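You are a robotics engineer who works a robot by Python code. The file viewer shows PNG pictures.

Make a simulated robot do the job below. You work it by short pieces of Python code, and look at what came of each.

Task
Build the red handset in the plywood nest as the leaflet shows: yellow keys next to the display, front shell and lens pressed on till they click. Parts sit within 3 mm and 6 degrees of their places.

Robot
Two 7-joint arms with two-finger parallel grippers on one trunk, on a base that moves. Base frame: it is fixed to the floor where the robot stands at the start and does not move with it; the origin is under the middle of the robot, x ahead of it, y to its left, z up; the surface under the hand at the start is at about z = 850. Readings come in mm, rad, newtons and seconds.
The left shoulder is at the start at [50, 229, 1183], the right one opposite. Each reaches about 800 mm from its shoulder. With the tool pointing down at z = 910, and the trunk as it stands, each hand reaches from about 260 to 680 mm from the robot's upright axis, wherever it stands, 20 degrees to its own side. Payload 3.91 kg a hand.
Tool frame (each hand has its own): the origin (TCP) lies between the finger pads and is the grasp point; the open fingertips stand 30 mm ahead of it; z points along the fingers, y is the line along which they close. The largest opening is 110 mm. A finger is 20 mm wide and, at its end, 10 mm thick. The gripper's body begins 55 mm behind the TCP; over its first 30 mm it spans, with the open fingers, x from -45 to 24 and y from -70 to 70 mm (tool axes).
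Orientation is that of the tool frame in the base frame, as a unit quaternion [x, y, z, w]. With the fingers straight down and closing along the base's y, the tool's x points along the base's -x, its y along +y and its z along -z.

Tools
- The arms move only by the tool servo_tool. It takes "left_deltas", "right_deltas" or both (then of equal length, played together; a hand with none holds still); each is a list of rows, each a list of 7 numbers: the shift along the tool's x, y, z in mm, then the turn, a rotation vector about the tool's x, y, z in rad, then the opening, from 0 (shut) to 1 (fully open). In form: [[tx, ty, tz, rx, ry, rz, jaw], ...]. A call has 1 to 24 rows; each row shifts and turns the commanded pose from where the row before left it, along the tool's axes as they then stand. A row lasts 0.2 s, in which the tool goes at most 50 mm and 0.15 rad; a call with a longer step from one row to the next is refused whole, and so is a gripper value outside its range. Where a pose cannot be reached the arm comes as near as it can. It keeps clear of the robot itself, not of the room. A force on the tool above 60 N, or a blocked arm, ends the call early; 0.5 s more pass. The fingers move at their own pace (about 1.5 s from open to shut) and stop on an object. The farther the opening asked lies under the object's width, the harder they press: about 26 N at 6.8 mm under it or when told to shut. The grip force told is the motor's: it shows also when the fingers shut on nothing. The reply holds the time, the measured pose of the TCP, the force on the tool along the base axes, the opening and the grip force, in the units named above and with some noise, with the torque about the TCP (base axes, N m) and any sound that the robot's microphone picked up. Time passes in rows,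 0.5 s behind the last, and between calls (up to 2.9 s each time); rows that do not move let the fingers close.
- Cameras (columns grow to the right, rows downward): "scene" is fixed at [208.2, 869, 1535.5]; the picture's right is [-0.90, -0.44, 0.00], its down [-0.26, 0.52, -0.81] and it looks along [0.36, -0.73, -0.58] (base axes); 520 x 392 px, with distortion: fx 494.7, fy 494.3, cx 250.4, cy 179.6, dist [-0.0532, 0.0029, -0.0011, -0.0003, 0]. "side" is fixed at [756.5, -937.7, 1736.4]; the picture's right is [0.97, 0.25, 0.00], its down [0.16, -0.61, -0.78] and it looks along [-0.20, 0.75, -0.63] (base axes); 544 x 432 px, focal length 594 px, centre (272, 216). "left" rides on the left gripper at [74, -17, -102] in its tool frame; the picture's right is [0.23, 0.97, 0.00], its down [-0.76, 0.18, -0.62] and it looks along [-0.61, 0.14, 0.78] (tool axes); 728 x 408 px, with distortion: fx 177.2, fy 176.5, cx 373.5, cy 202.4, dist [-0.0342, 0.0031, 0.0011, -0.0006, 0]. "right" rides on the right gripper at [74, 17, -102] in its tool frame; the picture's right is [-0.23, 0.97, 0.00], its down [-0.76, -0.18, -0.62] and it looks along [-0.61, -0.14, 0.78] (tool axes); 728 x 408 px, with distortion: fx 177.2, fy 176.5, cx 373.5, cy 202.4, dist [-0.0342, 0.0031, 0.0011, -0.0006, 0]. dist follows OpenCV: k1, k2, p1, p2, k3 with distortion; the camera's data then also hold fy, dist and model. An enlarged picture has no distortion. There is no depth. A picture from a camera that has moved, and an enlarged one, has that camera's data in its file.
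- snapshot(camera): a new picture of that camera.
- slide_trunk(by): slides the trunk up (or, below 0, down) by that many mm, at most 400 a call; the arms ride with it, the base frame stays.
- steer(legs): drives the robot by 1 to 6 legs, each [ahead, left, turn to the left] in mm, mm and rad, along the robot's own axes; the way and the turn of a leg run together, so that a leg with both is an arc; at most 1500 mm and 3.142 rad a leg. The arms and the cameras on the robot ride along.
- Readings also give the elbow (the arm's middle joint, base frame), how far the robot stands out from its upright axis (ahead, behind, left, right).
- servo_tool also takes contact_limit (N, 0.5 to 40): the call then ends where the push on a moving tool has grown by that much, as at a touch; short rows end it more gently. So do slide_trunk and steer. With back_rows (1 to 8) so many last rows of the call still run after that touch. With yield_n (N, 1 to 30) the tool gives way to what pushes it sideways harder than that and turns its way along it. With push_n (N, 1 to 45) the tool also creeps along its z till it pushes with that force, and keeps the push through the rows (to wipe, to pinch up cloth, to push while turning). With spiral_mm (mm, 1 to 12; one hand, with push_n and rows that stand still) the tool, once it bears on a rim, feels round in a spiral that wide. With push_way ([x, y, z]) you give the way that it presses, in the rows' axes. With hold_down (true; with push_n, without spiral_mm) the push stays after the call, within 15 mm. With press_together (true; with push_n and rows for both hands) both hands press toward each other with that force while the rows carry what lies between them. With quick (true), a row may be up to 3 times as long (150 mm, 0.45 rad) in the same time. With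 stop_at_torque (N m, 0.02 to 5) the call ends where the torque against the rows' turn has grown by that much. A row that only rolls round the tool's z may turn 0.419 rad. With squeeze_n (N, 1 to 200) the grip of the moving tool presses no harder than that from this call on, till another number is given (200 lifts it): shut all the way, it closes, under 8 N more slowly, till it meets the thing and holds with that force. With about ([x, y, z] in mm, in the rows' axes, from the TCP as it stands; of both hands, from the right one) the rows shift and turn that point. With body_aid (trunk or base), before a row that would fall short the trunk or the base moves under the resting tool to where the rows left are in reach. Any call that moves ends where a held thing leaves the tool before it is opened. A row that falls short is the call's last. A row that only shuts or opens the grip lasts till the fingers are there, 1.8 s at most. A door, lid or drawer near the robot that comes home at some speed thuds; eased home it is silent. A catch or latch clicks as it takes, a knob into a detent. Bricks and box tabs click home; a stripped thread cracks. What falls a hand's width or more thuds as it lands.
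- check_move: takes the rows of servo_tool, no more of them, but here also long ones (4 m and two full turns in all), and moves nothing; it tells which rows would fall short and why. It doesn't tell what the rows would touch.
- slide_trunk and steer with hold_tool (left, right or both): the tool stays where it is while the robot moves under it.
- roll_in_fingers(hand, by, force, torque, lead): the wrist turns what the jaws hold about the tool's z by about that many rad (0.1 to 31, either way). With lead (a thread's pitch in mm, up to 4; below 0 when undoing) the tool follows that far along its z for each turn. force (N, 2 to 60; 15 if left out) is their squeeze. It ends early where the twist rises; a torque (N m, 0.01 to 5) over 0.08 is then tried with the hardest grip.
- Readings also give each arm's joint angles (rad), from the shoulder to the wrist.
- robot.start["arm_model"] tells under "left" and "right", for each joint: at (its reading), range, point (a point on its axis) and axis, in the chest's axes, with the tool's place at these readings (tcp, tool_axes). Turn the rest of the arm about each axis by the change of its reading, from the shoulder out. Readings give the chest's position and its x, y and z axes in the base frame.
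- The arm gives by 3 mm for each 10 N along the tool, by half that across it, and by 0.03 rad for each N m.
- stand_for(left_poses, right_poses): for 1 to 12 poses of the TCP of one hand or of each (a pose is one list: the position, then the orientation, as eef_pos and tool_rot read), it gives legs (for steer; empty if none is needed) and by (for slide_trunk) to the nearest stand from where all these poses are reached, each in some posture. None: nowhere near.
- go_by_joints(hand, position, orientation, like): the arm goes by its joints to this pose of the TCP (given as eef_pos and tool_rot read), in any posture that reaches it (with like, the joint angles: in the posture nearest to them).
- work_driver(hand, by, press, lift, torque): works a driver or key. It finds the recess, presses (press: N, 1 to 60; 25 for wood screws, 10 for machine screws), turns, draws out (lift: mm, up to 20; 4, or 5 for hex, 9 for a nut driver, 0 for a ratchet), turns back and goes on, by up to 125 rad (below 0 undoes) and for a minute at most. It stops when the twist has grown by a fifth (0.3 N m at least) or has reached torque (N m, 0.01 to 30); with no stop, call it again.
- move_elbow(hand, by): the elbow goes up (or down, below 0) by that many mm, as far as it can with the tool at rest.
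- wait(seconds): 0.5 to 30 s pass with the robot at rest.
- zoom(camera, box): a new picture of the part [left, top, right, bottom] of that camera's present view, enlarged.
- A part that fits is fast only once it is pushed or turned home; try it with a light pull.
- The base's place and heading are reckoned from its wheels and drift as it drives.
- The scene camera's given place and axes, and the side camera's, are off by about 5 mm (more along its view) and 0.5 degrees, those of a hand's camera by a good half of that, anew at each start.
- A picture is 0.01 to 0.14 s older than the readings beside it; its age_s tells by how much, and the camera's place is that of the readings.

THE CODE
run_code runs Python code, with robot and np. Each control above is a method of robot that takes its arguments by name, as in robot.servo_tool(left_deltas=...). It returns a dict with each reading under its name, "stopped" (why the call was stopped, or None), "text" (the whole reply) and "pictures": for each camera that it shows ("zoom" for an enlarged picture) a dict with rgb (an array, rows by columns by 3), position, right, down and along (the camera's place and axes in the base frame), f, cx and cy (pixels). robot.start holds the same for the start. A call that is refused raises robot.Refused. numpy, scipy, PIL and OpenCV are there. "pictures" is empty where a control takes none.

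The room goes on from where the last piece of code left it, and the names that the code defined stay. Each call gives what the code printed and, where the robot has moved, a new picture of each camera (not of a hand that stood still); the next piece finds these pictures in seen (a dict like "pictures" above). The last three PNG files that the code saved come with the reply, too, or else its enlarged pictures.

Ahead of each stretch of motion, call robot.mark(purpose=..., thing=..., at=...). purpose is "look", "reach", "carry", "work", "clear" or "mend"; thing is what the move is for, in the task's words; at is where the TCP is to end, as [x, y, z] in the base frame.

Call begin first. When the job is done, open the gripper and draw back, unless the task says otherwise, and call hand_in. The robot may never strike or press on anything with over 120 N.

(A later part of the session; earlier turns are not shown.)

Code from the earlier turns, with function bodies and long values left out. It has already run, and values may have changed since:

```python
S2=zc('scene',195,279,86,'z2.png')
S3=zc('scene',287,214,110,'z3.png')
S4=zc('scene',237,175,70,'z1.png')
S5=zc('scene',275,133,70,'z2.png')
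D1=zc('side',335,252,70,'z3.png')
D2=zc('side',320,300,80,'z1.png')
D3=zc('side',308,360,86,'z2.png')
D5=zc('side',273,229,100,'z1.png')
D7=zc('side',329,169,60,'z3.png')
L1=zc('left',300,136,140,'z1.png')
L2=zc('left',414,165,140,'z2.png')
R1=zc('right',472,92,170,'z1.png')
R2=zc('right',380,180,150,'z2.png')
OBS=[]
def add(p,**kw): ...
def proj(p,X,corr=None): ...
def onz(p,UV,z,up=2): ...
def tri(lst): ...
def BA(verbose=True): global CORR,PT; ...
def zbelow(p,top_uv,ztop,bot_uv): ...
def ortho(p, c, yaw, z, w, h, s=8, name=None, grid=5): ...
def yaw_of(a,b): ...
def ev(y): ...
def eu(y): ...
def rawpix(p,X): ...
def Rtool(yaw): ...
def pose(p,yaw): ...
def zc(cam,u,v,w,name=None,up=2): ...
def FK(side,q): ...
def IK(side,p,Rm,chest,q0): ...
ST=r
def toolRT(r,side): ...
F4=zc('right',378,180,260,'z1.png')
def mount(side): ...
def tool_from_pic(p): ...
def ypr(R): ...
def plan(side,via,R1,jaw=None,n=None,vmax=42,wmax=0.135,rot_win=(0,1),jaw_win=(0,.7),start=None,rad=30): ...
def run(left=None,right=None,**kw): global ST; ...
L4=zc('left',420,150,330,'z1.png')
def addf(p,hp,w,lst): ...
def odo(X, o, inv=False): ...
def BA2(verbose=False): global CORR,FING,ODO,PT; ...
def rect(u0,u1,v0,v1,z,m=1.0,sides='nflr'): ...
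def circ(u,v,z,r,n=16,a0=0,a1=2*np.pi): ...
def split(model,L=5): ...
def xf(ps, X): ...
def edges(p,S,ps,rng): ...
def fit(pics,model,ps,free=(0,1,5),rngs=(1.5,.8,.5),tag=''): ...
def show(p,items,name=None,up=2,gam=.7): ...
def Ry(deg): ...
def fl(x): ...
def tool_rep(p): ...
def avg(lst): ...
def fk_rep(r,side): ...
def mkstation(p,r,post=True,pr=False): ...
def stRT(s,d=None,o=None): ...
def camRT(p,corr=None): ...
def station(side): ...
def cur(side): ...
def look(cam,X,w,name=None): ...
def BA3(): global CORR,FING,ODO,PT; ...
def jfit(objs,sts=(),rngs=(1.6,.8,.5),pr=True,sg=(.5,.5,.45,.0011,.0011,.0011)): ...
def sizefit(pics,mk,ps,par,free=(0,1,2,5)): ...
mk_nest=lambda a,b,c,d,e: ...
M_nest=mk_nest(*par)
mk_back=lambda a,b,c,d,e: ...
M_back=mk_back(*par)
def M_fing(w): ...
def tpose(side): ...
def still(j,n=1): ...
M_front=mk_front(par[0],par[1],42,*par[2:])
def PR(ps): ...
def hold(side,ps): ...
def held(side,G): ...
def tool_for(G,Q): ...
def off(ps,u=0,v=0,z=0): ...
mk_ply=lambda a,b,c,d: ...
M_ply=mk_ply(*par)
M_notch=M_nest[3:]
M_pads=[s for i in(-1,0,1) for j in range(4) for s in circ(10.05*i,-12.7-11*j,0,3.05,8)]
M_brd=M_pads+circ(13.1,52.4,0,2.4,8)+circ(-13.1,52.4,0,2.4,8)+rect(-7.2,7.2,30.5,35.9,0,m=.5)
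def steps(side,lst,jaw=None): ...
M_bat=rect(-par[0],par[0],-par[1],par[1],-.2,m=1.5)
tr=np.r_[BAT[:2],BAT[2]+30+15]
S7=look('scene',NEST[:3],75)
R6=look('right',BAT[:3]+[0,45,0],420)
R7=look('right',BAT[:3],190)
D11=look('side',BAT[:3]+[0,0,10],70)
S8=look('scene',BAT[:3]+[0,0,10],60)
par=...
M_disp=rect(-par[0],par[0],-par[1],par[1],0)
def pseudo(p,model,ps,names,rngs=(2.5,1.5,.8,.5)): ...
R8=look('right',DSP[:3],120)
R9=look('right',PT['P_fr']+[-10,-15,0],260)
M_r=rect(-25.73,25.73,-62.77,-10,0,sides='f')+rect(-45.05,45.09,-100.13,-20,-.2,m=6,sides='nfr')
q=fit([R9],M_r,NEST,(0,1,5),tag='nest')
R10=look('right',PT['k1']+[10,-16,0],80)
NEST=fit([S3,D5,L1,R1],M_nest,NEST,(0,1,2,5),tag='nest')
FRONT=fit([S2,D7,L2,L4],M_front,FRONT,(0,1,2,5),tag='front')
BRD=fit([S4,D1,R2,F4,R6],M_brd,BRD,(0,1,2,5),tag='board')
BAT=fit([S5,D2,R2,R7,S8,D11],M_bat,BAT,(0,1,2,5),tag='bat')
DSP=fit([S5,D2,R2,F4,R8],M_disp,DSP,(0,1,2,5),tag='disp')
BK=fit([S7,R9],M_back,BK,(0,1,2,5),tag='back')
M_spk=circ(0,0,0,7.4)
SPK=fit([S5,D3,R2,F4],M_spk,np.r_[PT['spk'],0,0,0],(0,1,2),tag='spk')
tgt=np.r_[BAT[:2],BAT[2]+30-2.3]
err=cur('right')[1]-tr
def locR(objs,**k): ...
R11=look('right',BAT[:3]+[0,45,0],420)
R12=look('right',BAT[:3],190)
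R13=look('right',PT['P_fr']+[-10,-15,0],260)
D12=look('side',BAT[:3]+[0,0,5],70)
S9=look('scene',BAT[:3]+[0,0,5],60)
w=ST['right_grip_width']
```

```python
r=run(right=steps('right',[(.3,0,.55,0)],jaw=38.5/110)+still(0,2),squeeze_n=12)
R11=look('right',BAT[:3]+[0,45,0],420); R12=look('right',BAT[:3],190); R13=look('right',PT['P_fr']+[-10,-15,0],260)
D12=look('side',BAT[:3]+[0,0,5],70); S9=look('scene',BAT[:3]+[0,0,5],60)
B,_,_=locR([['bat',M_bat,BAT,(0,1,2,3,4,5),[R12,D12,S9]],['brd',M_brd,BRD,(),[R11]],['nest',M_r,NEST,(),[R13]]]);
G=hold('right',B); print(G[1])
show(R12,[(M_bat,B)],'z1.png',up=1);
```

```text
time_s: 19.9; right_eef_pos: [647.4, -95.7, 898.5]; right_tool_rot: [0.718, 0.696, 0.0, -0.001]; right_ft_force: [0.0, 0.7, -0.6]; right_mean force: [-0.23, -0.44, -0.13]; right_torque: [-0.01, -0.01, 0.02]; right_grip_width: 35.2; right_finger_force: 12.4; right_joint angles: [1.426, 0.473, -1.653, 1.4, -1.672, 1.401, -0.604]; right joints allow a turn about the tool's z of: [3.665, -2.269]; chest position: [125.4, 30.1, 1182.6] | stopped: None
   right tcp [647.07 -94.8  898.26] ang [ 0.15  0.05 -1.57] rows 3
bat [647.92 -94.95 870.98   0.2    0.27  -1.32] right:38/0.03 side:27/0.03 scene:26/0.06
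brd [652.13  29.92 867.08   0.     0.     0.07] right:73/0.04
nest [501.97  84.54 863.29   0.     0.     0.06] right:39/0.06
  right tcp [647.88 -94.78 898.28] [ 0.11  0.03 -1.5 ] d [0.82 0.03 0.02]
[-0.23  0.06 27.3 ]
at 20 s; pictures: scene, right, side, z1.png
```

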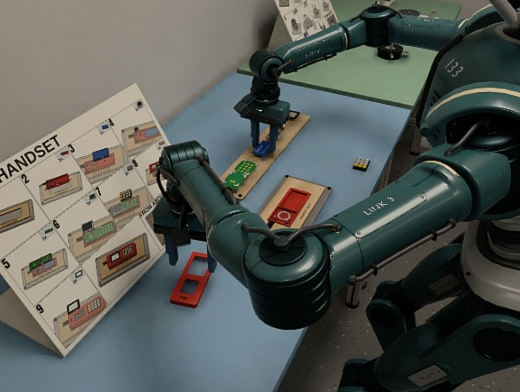

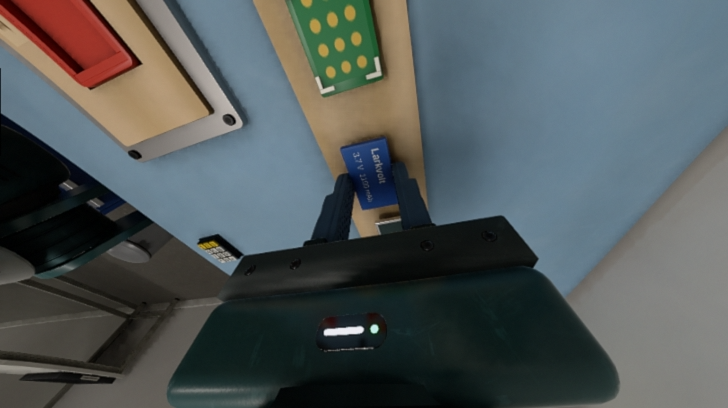

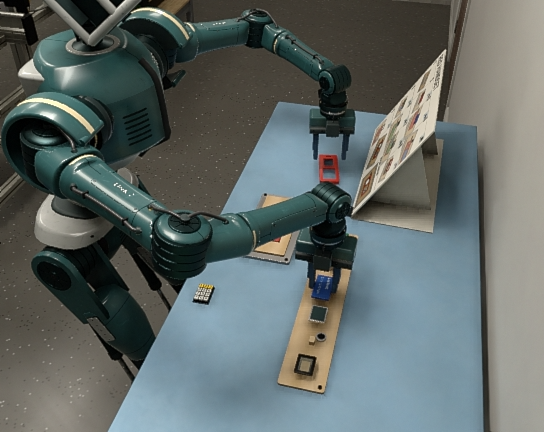

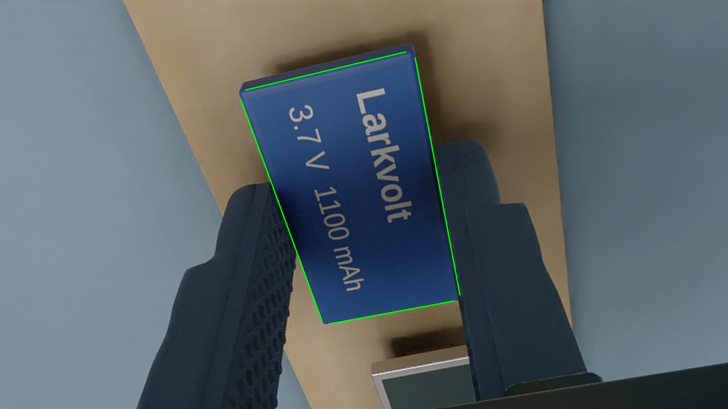

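```python
def lev(ps): q=np.array(ps,float); q[3:5]=0; return q
G=hold('right',lev(B))
Q=off(BK,v=-22.07,z=8)
Rt,tt=tool_for(G,Q); t0=cur('right')[1]
robot.mark(purpose='carry',thing='battery',at=fl(tt-[0,0,5]))
def soft(rows,k=(.7,.3)):
    a=np.array(rows[-1]); return rows[:-1]+[fl(np.r_[a[:6]*x,a[6]]) for x in k]
r=run(right=soft(plan('right',[t0+[0,0,36],tt+[0,0,30],tt],Rt,vmax=36,rot_win=(.15,.85)))); print(tt)
B=held('right',G)
Ra=look('right',BK[:3]+[0,15,0],400); Rb=look('right',B[:3],190); Dd=look('side',BK[:3],80); Ss=look('scene',BK[:3],75)
M_sc=M_back[4:]
B,_,_=locR([['bat',M_bat,B,(0,1,2,3,4,5),[Rb,Dd,Ss]],['back',M_sc,BK,(),[Ra]],['nest',M_ply+M_notch[1:],NEST,(),[Ra]]]);
print(B-Q,hold('right',B)[1])
show(Ra,[(M_bat,B),(M_back,BK),(M_ply,NEST)],'z1.png');show(Dd,[(M_bat,B),(M_back,BK)],'z2.png');show(Ss,[(M_bat,B),(M_back,BK)],'z3.png');
```

```text
time_s: 22.6; right_eef_pos: [500.3, 61.2, 899.4]; right_tool_rot: [0.711, 0.703, 0.003, 0.0]; right_ft_force: [-0.3, 0.5, -1.7]; right_torque: [-0.04, -0.03, 0.02]; right_grip_width: 35.2; right_finger_force: 12.5; right_joint angles: [1.422, 0.18, -1.707, 1.73, -1.744, 1.433, 0.012]; right joints allow a turn about the tool's z of: [3.142, -2.967]; chest position: [126.1, 30.0, 1183.3] | stopped: None
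   right tcp [499.98  62.12 900.56] ang [ 0.17 -0.16 -0.61] rows 12
[501.46  62.55 901.57]
bat [500.85  62.74 873.75   0.2    0.27  -0.81] right:37/0.16 side:28/0.11 scene:27/0.04
back [501.56  84.44 866.26   0.     0.    -0.16] right:34/0.06
nest [501.97  84.54 863.29   0.     0.     0.06] right:82/0.04
  right tcp [500.84  62.63 900.75] [ 0.22 -0.18 -0.65] d [0.86 0.51 0.19]
[-0.65  0.37 -0.51  0.2   0.27 -0.65] [ 0.01 -0.08 27.  ]
at 23 s; pictures: scene, right, side, z1.png, z2.png, z3.png
```

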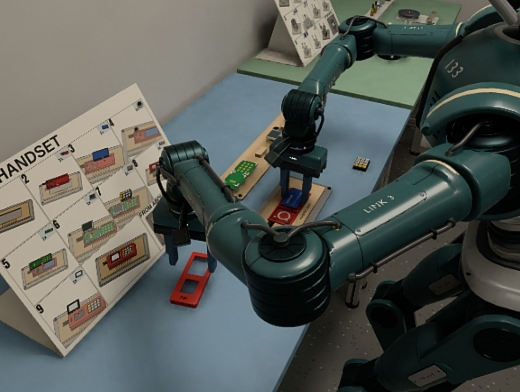

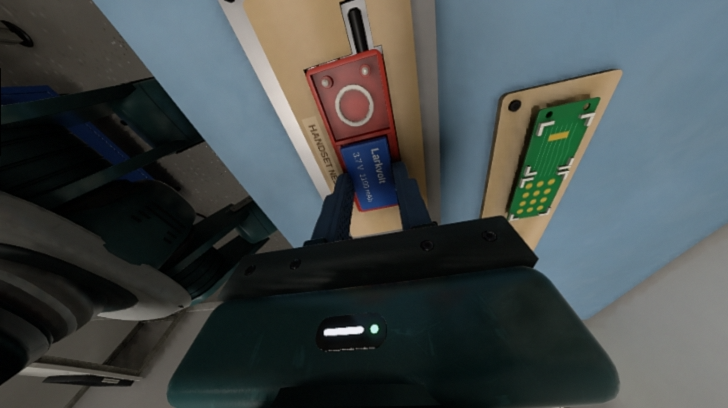

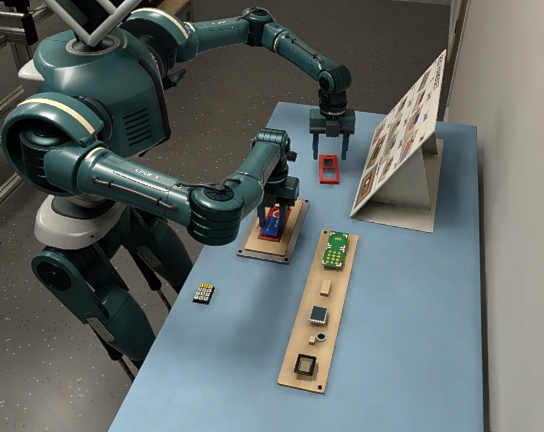

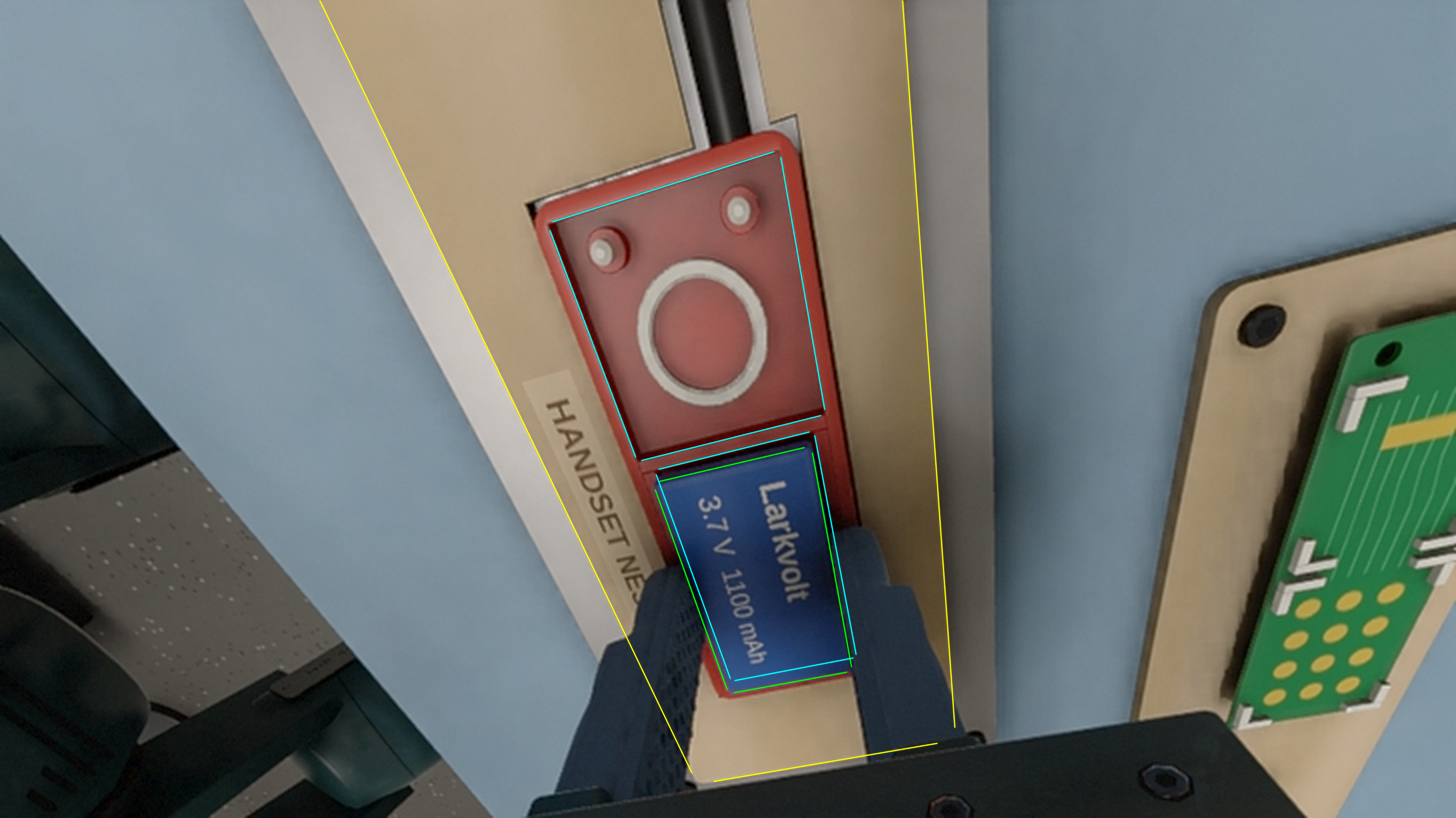

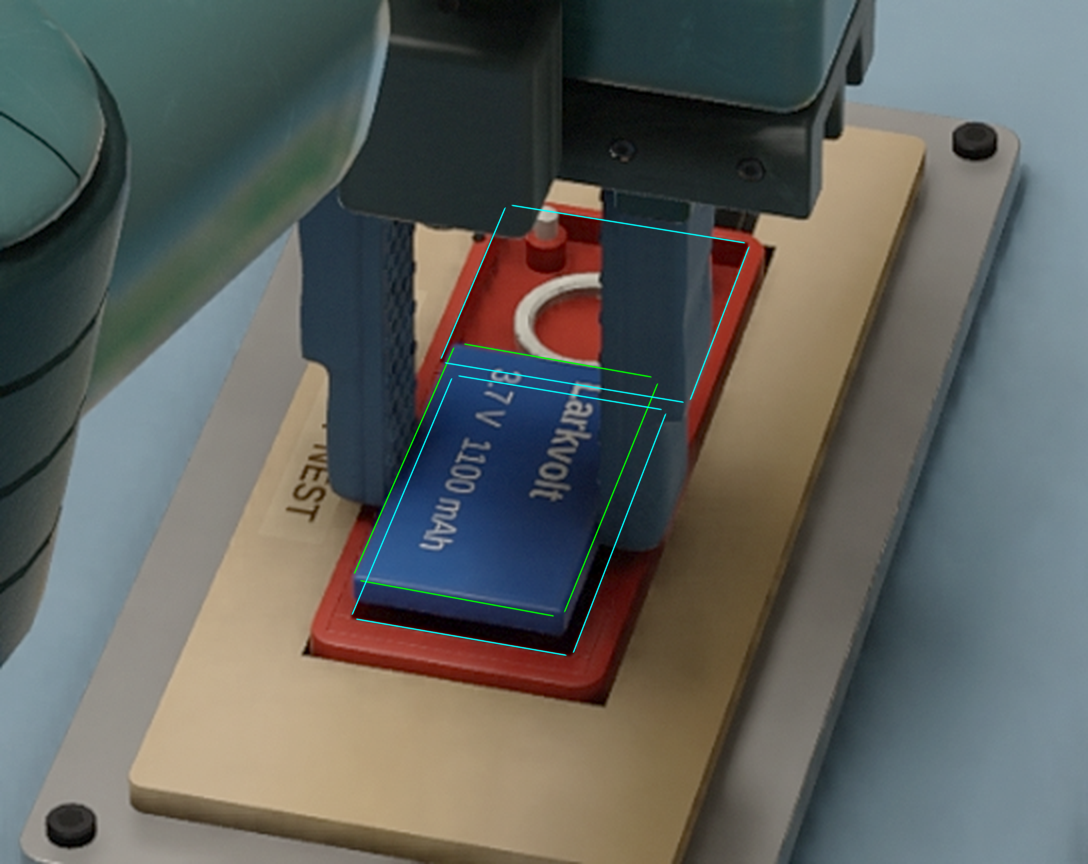

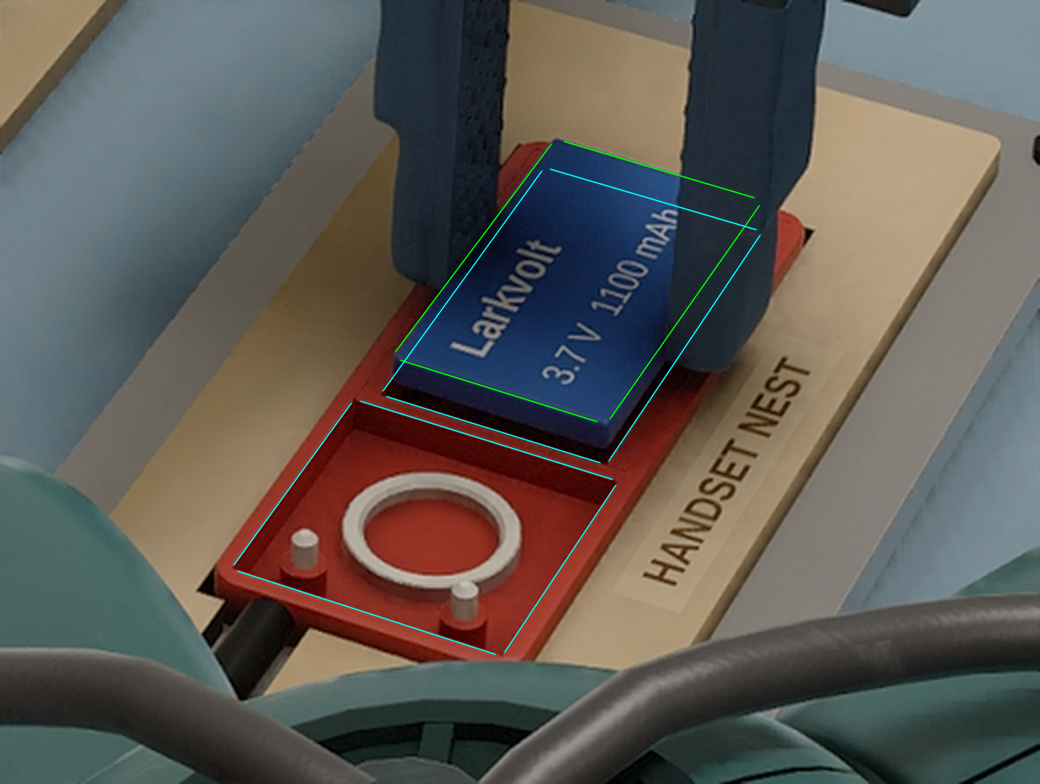

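```python
r=run(right=steps('right',[(.45,-.15,-.6,.33),(0,0,-1,0),(0,0,-1.3,0),(0,0,-1.3,0)]),contact_limit=4)
B=held('right',G)
Ra=look('right',BK[:3]+[0,15,0],400); Rb=look('right',B[:3],190); Dd=look('side',BK[:3],70); Ss=look('scene',BK[:3],70)
B,_,_=locR([['bat',M_bat,B,(0,1,2,3,4,5),[Rb,Dd,Ss]],['back',M_sc,BK,(),[Ra]],['nest',M_ply+M_notch[1:],NEST,(),[Ra]]]);
print(B-Q,hold('right',B)[1])
show(Dd,[],'z2.png');show(Ss,[],'z3.png');
```

```text
time_s: 23.8; right_eef_pos: [500.8, 63.2, 896.3]; right_tool_rot: [0.708, 0.706, 0.001, 0.0]; right_ft_force: [0.2, 0.1, 0.0]; right_torque: [0.03, -0.01, 0.01]; right_grip_width: 35.2; right_finger_force: 12.6; right_joint angles: [1.417, 0.176, -1.712, 1.723, -1.751, 1.428, 0.0]; right joints allow a turn about the tool's z of: [3.316, -2.967]; chest position: [126.1, 30.0, 1183.3] | stopped: None
   right tcp [500.32  63.47 897.27] ang [ 0.06 -0.13 -0.1 ] rows 4
bat [501.56  63.35 870.23  -0.39   0.13   0.24] right:36/0.10 side:30/0.04 scene:27/0.15
back [501.56  84.44 866.26   0.     0.    -0.16] right:34/0.04
nest [501.97  84.54 863.29   0.     0.     0.06] right:79/0.04
  right tcp [501.34  62.78 897.1 ] [ 0.07 -0.14 -0.12] d [ 1.02 -0.7  -0.17]
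[ 0.06  0.98 -4.03 -0.39  0.13  0.4 ] [ 0.54  0.16 26.87]
at 24 s; pictures: scene, right, side, z2.png, z3.png
```

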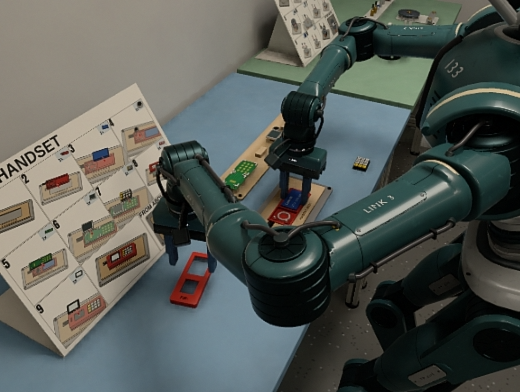

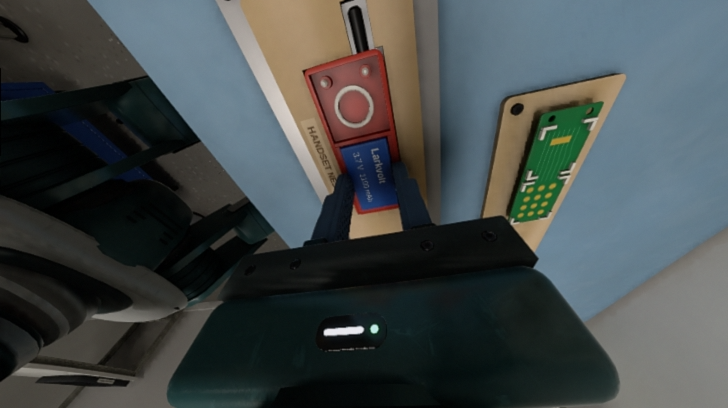

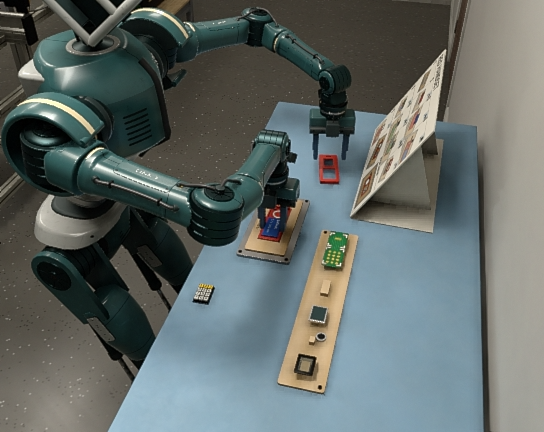

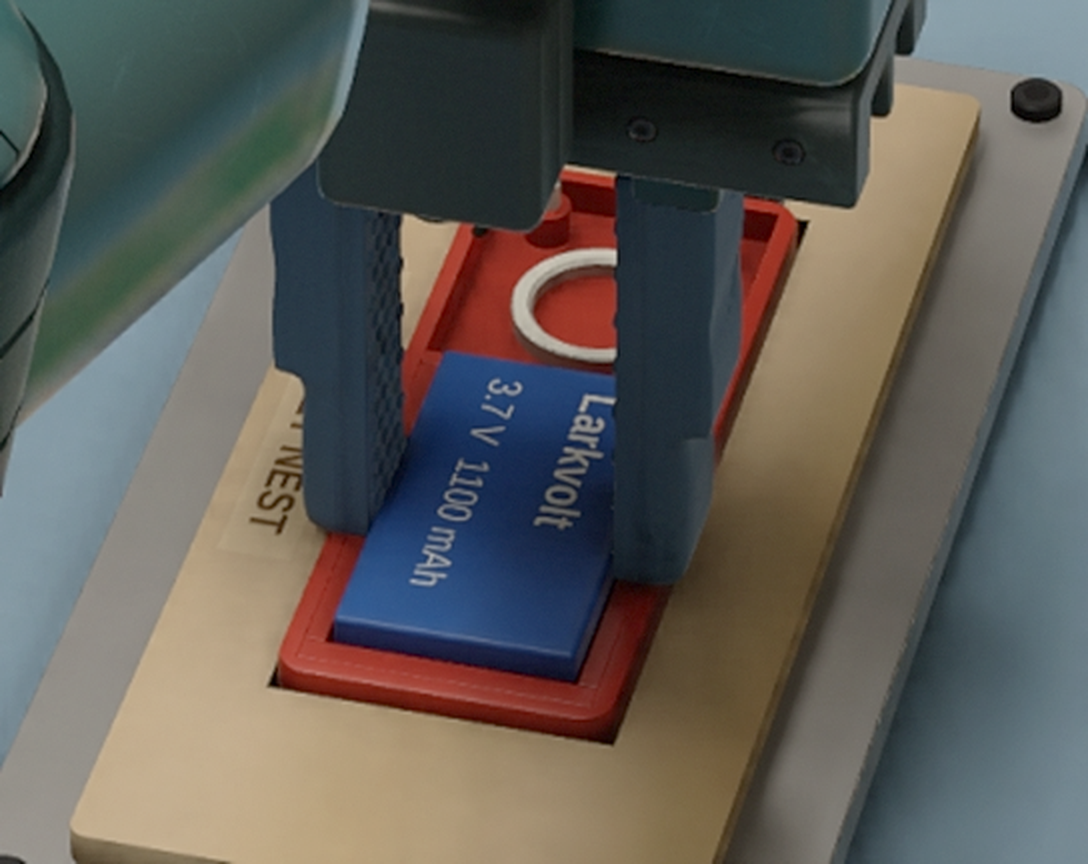

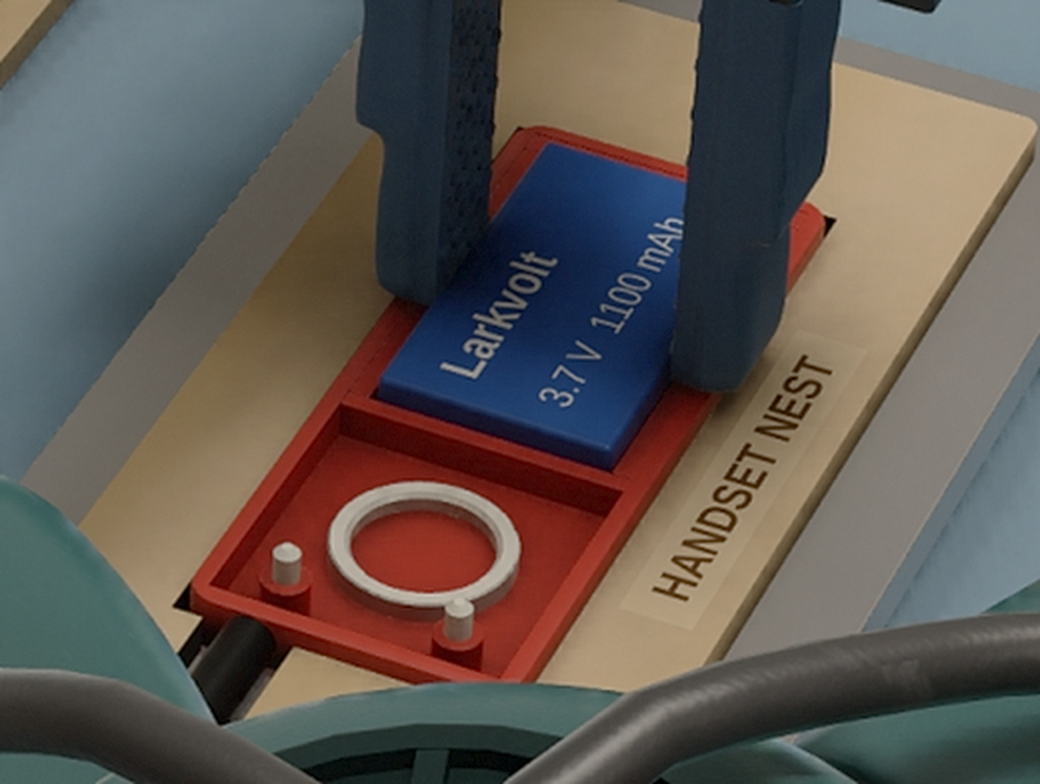

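```python
print([tri([(D3,np.array(a)/2),(S5,np.array(b)/2),(R2,np.array(c)/2)]) for a,b,c in[((555,198),(681,274),(329,511)),((639,137),(602,296),(386,532))]])
robot.mark(purpose='clear',thing='battery',at=fl(cur('right')[1]+[0,0,35]))
keep=cur('right')
r=run(right=still(42/110))
Ss=look('scene',BK[:3],70); show(Ss,[],'z1.png',up=1)
t0=keep[1]; tr=np.r_[SPK[:2],906.]
rows=soft(plan('right',[t0+[0,0,40],tr+[0,0,30],tr],Ry(-35),jaw=27/110,rot_win=(.15,.88),jaw_win=(.3,.7),start=keep))
print(robot.check_move(right_deltas=rows)['text'])
robot.mark(purpose='reach',thing='speaker',at=fl(np.r_[SPK[:2],SPK[2]+27.4]))
r=run(right=rows); print(tr)
Ss=look('scene',BK[:3],70); show(Ss,[(M_back,BK)],'z1.png')
Ra=look('right',SPK[:3]+[-5,25,0],220); Dd=look('side',SPK[:3]+[0,0,8],64); 
locR([['disp',M_disp,DSP,(),[Ra]],['spk',M_spk,SPK,(),[Ra]]]);
w=ST['right_grip_width']
show(Ra,[(M_disp,DSP),(M_spk,SPK)],'z2.png');show(Dd,[(M_spk,SPK),(M_fing(w),tpose('right'))],'z3.png');
```

```text
[array([ 647.44, -234.18,  864.84]), array([ 657.24, -220.63,  865.17])]
time_s: 24.9; right_eef_pos: [500.3, 62.7, 896.3]; right_tool_rot: [0.708, 0.706, 0.001, 0.0]; right_ft_force: [0.1, -0.3, 1.0]; right_mean force: [0.27, 0.09, 0.58]; right_torque: [0.0, 0.02, -0.03]; right_grip_width: 42.1; right_finger_force: 0.6; right_joint angles: [1.417, 0.178, -1.712, 1.726, -1.752, 1.428, 0.003]; right joints allow a turn about the tool's z of: [3.316, -2.967]; chest position: [126.0, 30.1, 1183.3] | stopped: None
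   right tcp [500.2   63.29 897.39] ang [ 0.09 -0.17 -0.08] rows 1
every row is in reach
time_s: 28.0; right_eef_pos: [666.1, -215.7, 906.7]; right_tool_rot: [0.887, 0.462, -0.002, 0.001]; right_ft_force: [-0.4, -0.4, 0.7]; right_torque: [0.0, 0.01, -0.03]; right_grip_width: 27.2; right_finger_force: 0.1; right_joint angles: [1.449, 0.698, -1.653, 1.367, -1.634, 1.398, -0.284]; right joints allow a turn about the tool's z of: [3.316, -2.618]; chest position: [126.1, 30.0, 1183.3] | stopped: None
   right tcp [ 666.13 -214.67  907.52] ang [ -0.25  -0.05 -34.86] rows 14
[ 666.96 -213.78  906.  ]
disp [ 652.33 -167.42  870.45    0.      0.      0.05] right:24/0.04
spk [ 666.96 -213.78  860.83    0.      0.      0.  ] right:16/0.04
  right tcp [ 667.15 -214.01  906.87] [ -0.23  -0.06 -34.86] d [ 1.02  0.66 -0.66]
at 28 s; pictures: scene, right, side, z1.png, z2.png, z3.png
```

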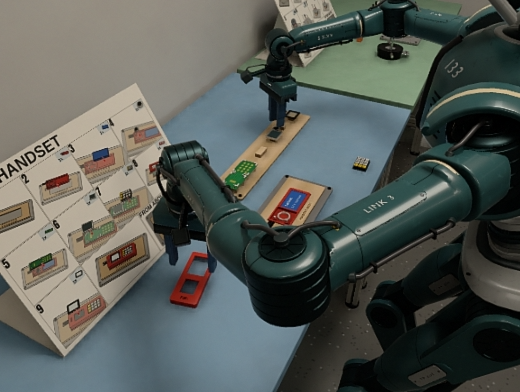

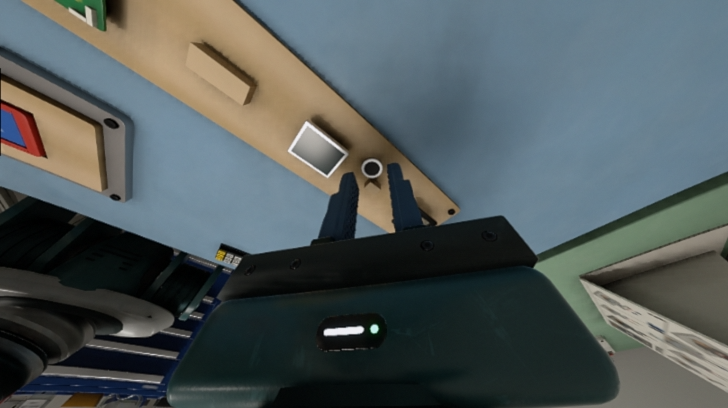

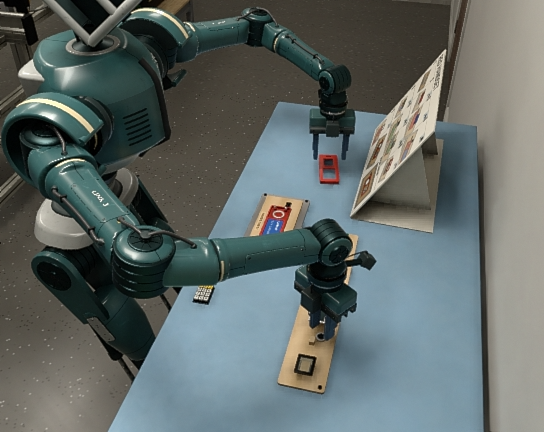

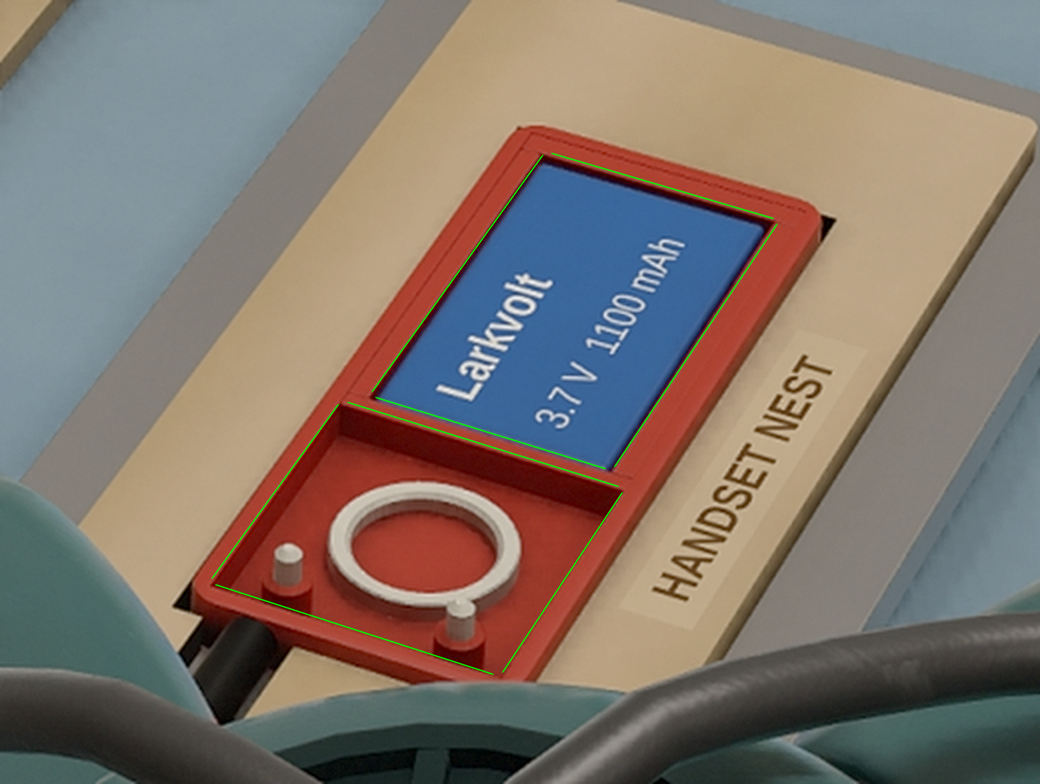

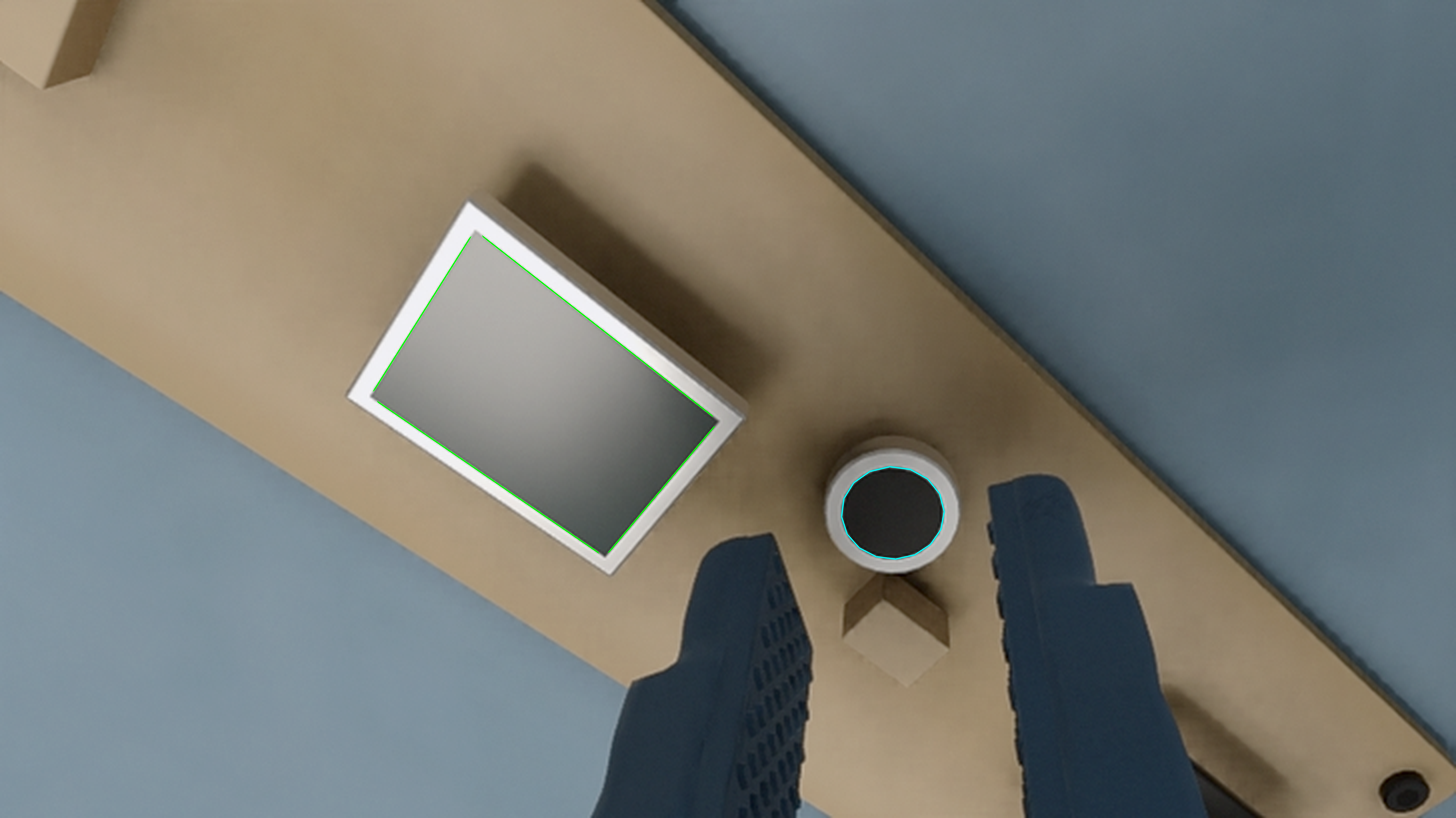

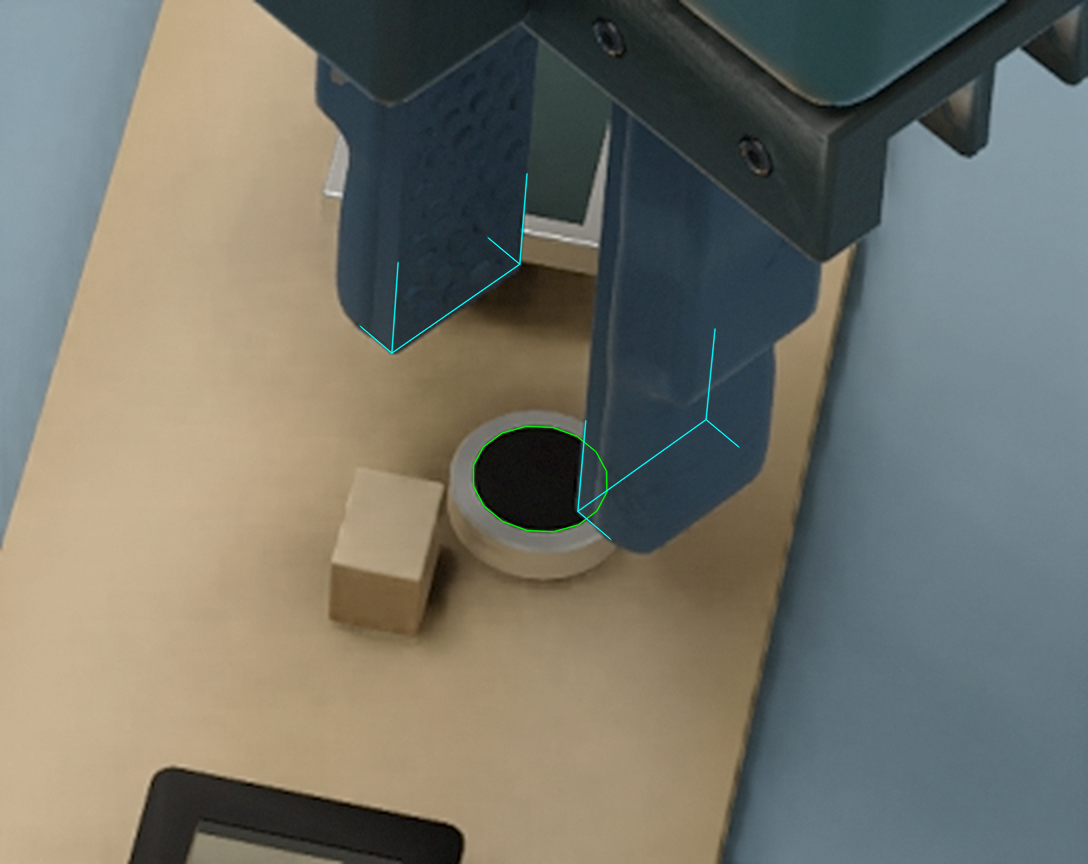

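```python
tgt=np.r_[SPK[:2],SPK[2]+30-2.8]
r=run(right=soft(plan('right',[tgt+[0,0,.3]],Ry(-35),n=4)),contact_limit=4); print(tgt)
Ra=look('right',SPK[:3]+[-5,25,0],220); Dd=look('side',SPK[:3]+[0,0,8],64); R13=look('right',PT['P_fr']+[-10,-15,0],260)
locR([['disp',M_disp,DSP,(),[Ra]],['spk',M_spk,SPK,(),[Ra]],['nest',M_r,NEST,(),[R13]]]);
w=ST['right_grip_width']
show(Ra,[(M_disp,DSP),(M_spk,SPK)],'z2.png',up=1);show(Dd,[(M_spk,SPK),(M_fing(w),tpose('right'))],'z3.png');
```

```text
time_s: 29.3; right_eef_pos: [666.6, -213.4, 888.2]; right_tool_rot: [0.889, 0.459, -0.001, -0.003]; right_ft_force: [-1.4, 1.0, -0.4]; right_torque: [-0.01, -0.02, -0.04]; right_grip_width: 27.2; right_finger_force: 0.0; right_joint angles: [1.412, 0.684, -1.656, 1.337, -1.642, 1.363, -0.29]; right joints allow a turn about the tool's z of: [3.316, -2.618]; chest position: [126.1, 30.0, 1183.3] | stopped: None
   right tcp [ 666.72 -212.62  888.38] ang [  0.04   0.39 -35.3 ] rows 5
[ 666.96 -213.78  888.03]
disp [ 652.33 -167.42  870.45    0.      0.      0.05] right:24/0.03
spk [ 666.96 -213.78  860.83    0.      0.      0.  ] right:16/0.03
nest [501.97  84.54 863.29   0.     0.     0.06] right:30/0.03
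  right tcp [ 667.51 -213.1   887.41] [  0.01   0.35 -35.29] d [ 0.79 -0.48 -0.98]
at 29 s; pictures: scene, right, side, z2.png, z3.png
```

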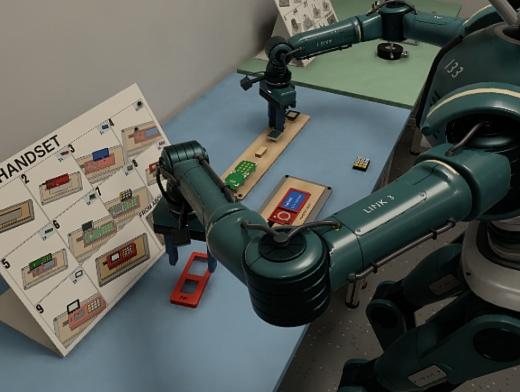

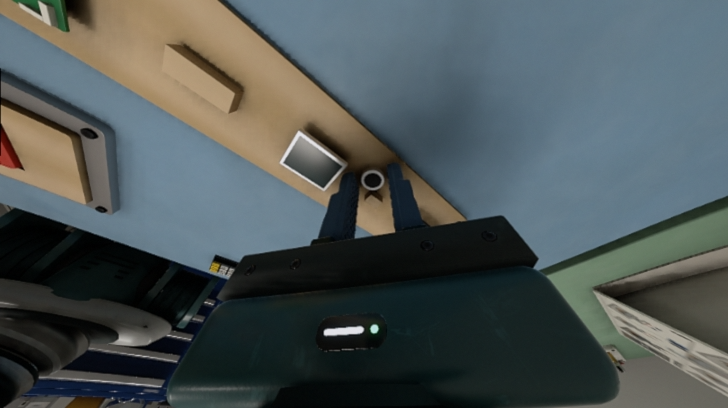

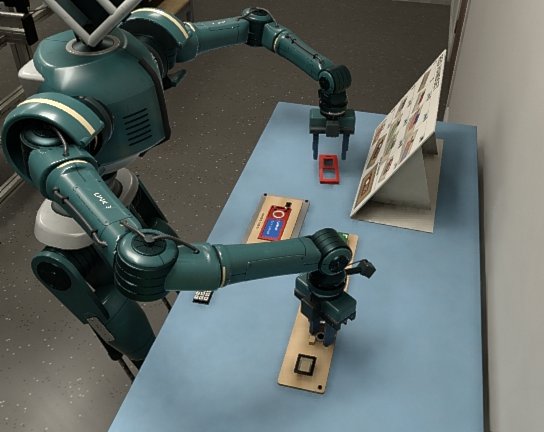

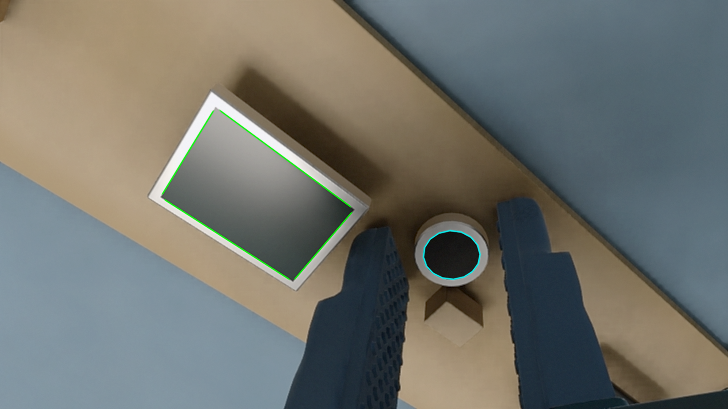

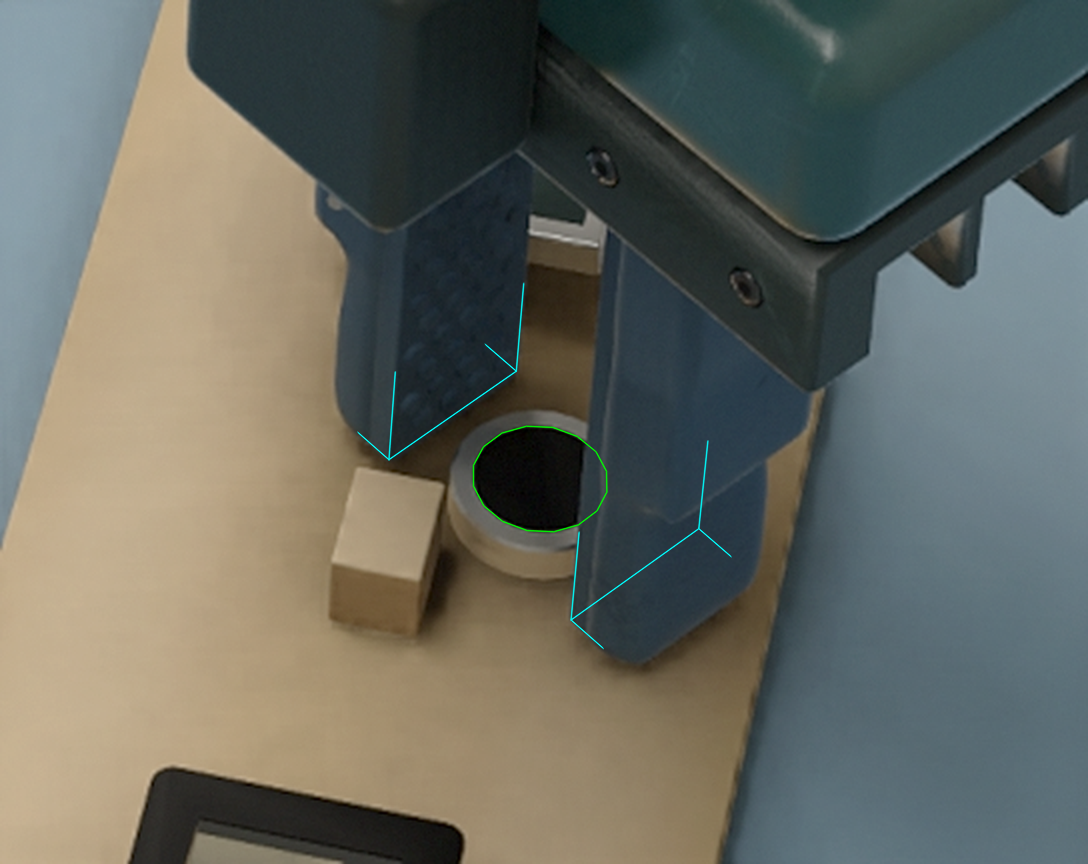

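```python
r=run(right=steps('right',[(0,0,.75,0)],jaw=24/110)+still(0,2),squeeze_n=10)
Ra=look('right',SPK[:3]+[-5,25,0],220); Dd=look('side',SPK[:3]+[0,0,8],64); R13=look('right',PT['P_fr']+[-10,-15,0],260)
_,B,_=locR([['disp',M_disp,DSP,(),[Ra]],['spk',M_spk,SPK,(0,1,2),[Ra,Dd]],['nest',M_r,NEST,(),[R13]]]);
B[5]=ypr(cur('right')[0])[2]; G=hold('right',B); print(G[1])
show(Ra,[(M_disp,DSP),(M_spk,B)],'z2.png',up=1);
```

```text
time_s: 30.2; right_eef_pos: [666.8, -213.9, 888.2]; right_tool_rot: [0.889, 0.459, -0.001, -0.003]; right_ft_force: [-0.1, 0.2, -0.2]; right_mean force: [0.07, 0.6, -0.11]; right_torque: [0.0, -0.01, 0.01]; right_grip_width: 19.1; right_finger_force: 10.1; right_joint angles: [1.412, 0.686, -1.656, 1.335, -1.642, 1.363, -0.291]; right joints allow a turn about the tool's z of: [3.316, -2.618]; chest position: [126.1, 30.0, 1183.3] | stopped: None
   right tcp [ 666.96 -213.51  888.34] ang [  0.03   0.38 -35.35] rows 3
disp [ 652.33 -167.42  870.45    0.      0.      0.05] right:24/0.02
spk [ 667.25 -214.22  860.87    0.      0.      0.  ] right:16/0.02 side:10/0.07
nest [501.97  84.54 863.29   0.     0.     0.06] right:30/0.02
  right tcp [ 667.72 -213.67  887.28] [  0.     0.34 -35.3 ] d [ 0.75 -0.16 -1.07]
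[-0.72  0.09 26.41]
at 30 s; pictures: scene, right, side, z2.png
```

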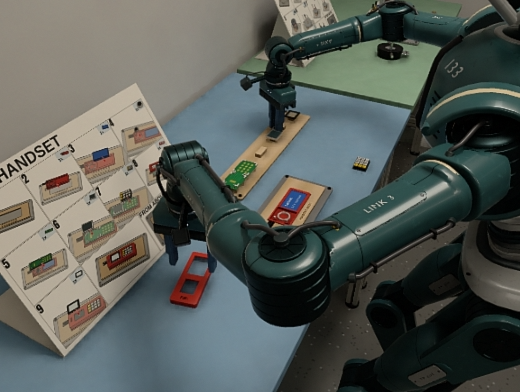

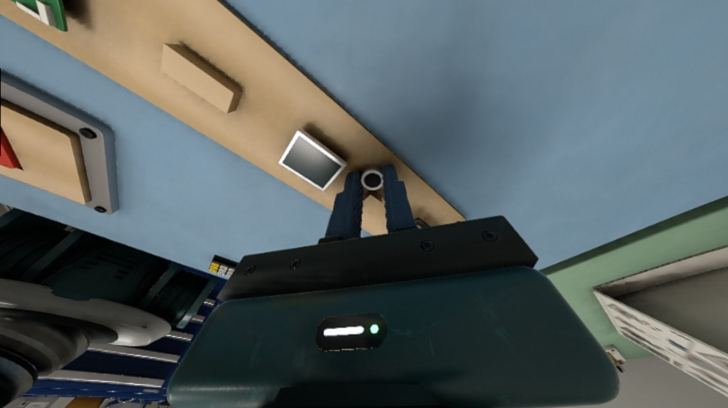

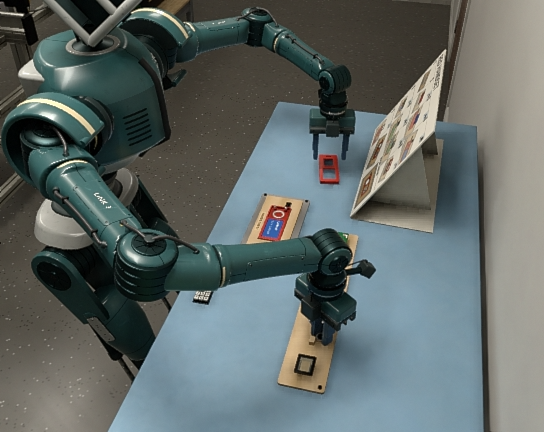

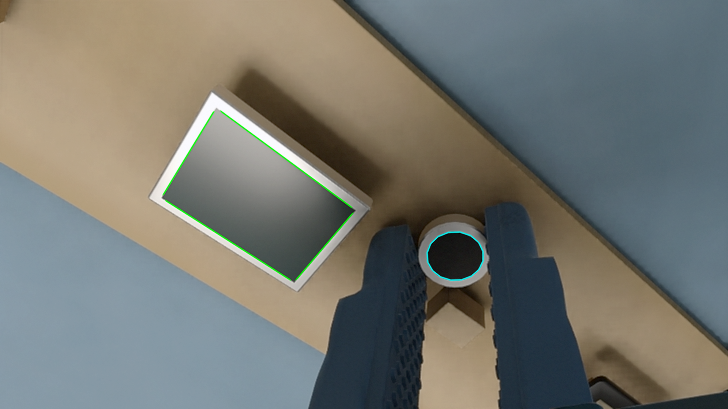

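```python
Q=off(BK,v=34.15,z=7.5)
Rt,tt=tool_for(G,Q); t0=cur('right')[1]
robot.mark(purpose='carry',thing='speaker',at=fl(tt-[0,0,6]))
r=run(right=soft(plan('right',[t0+[0,0,54],tt+[0,0,40],tt],Rt,vmax=38,rot_win=(.22,.85)))); print(tt)
B=held('right',G)
M_ring=circ(0,34.15,-2.4,13.4)
def meas_spk(B):
    global Ra,Rb,Dd,Ss
    Ra=look('right',BK[:3]+[0,55,0],400); Rb=look('right',B[:3],170); Dd=look('side',B[:3],60); Ss=look('scene',B[:3],60)
    B,_,_=locR([['spk',M_spk,B,(0,1,2),[Rb,Dd,Ss]],['back',M_sc[2:],BK,(),[Rb]],['nest',M_ply+M_notch[1:],NEST,(),[Ra]]]);
    print(B-Q,hold('right',B)[1]); return B
B=meas_spk(B)
show(Rb,[(M_spk,B),(M_back+M_ring,BK)],'z1.png');show(Dd,[(M_spk,B),(M_back,BK)],'z2.png',up=1);show(Ss,[(M_spk,B),(M_back,BK)],'z3.png',up=1);
```

```text
time_s: 34.3; right_eef_pos: [499.7, 119.3, 899.8]; right_tool_rot: [0.707, 0.707, -0.002, 0.0]; right_ft_force: [0.6, 0.5, -0.4]; right_torque: [0.02, -0.01, 0.0]; right_grip_width: 19.1; right_finger_force: 9.5; right_joint angles: [1.422, -0.005, -1.709, 1.55, -1.714, 1.435, 0.002]; right joints allow a turn about the tool's z of: [3.316, -2.967]; chest position: [126.0, 30.0, 1182.8] | stopped: None
   right tcp [499.38 119.74 899.98] ang [-0.15  0.19  0.13] rows 18
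[501.73 119.31 900.17]
spk [499.82 118.24 873.43  -0.15  -0.15   0.14] right:16/0.14 side:16/0.02 scene:14/0.14
back [501.56  84.44 866.26   0.     0.    -0.16] right:12/0.06
nest [501.97  84.54 863.29   0.     0.     0.06] right:83/0.04
  right tcp [499.95 118.83 899.8 ] [-0.15  0.18  0.12] d [ 0.57 -0.91 -0.18]
[-1.84 -0.36 -0.33 -0.15 -0.15  0.3 ] [-0.52 -0.05 26.37]
at 34 s; pictures: scene, right, side, z1.png, z2.png, z3.png
```

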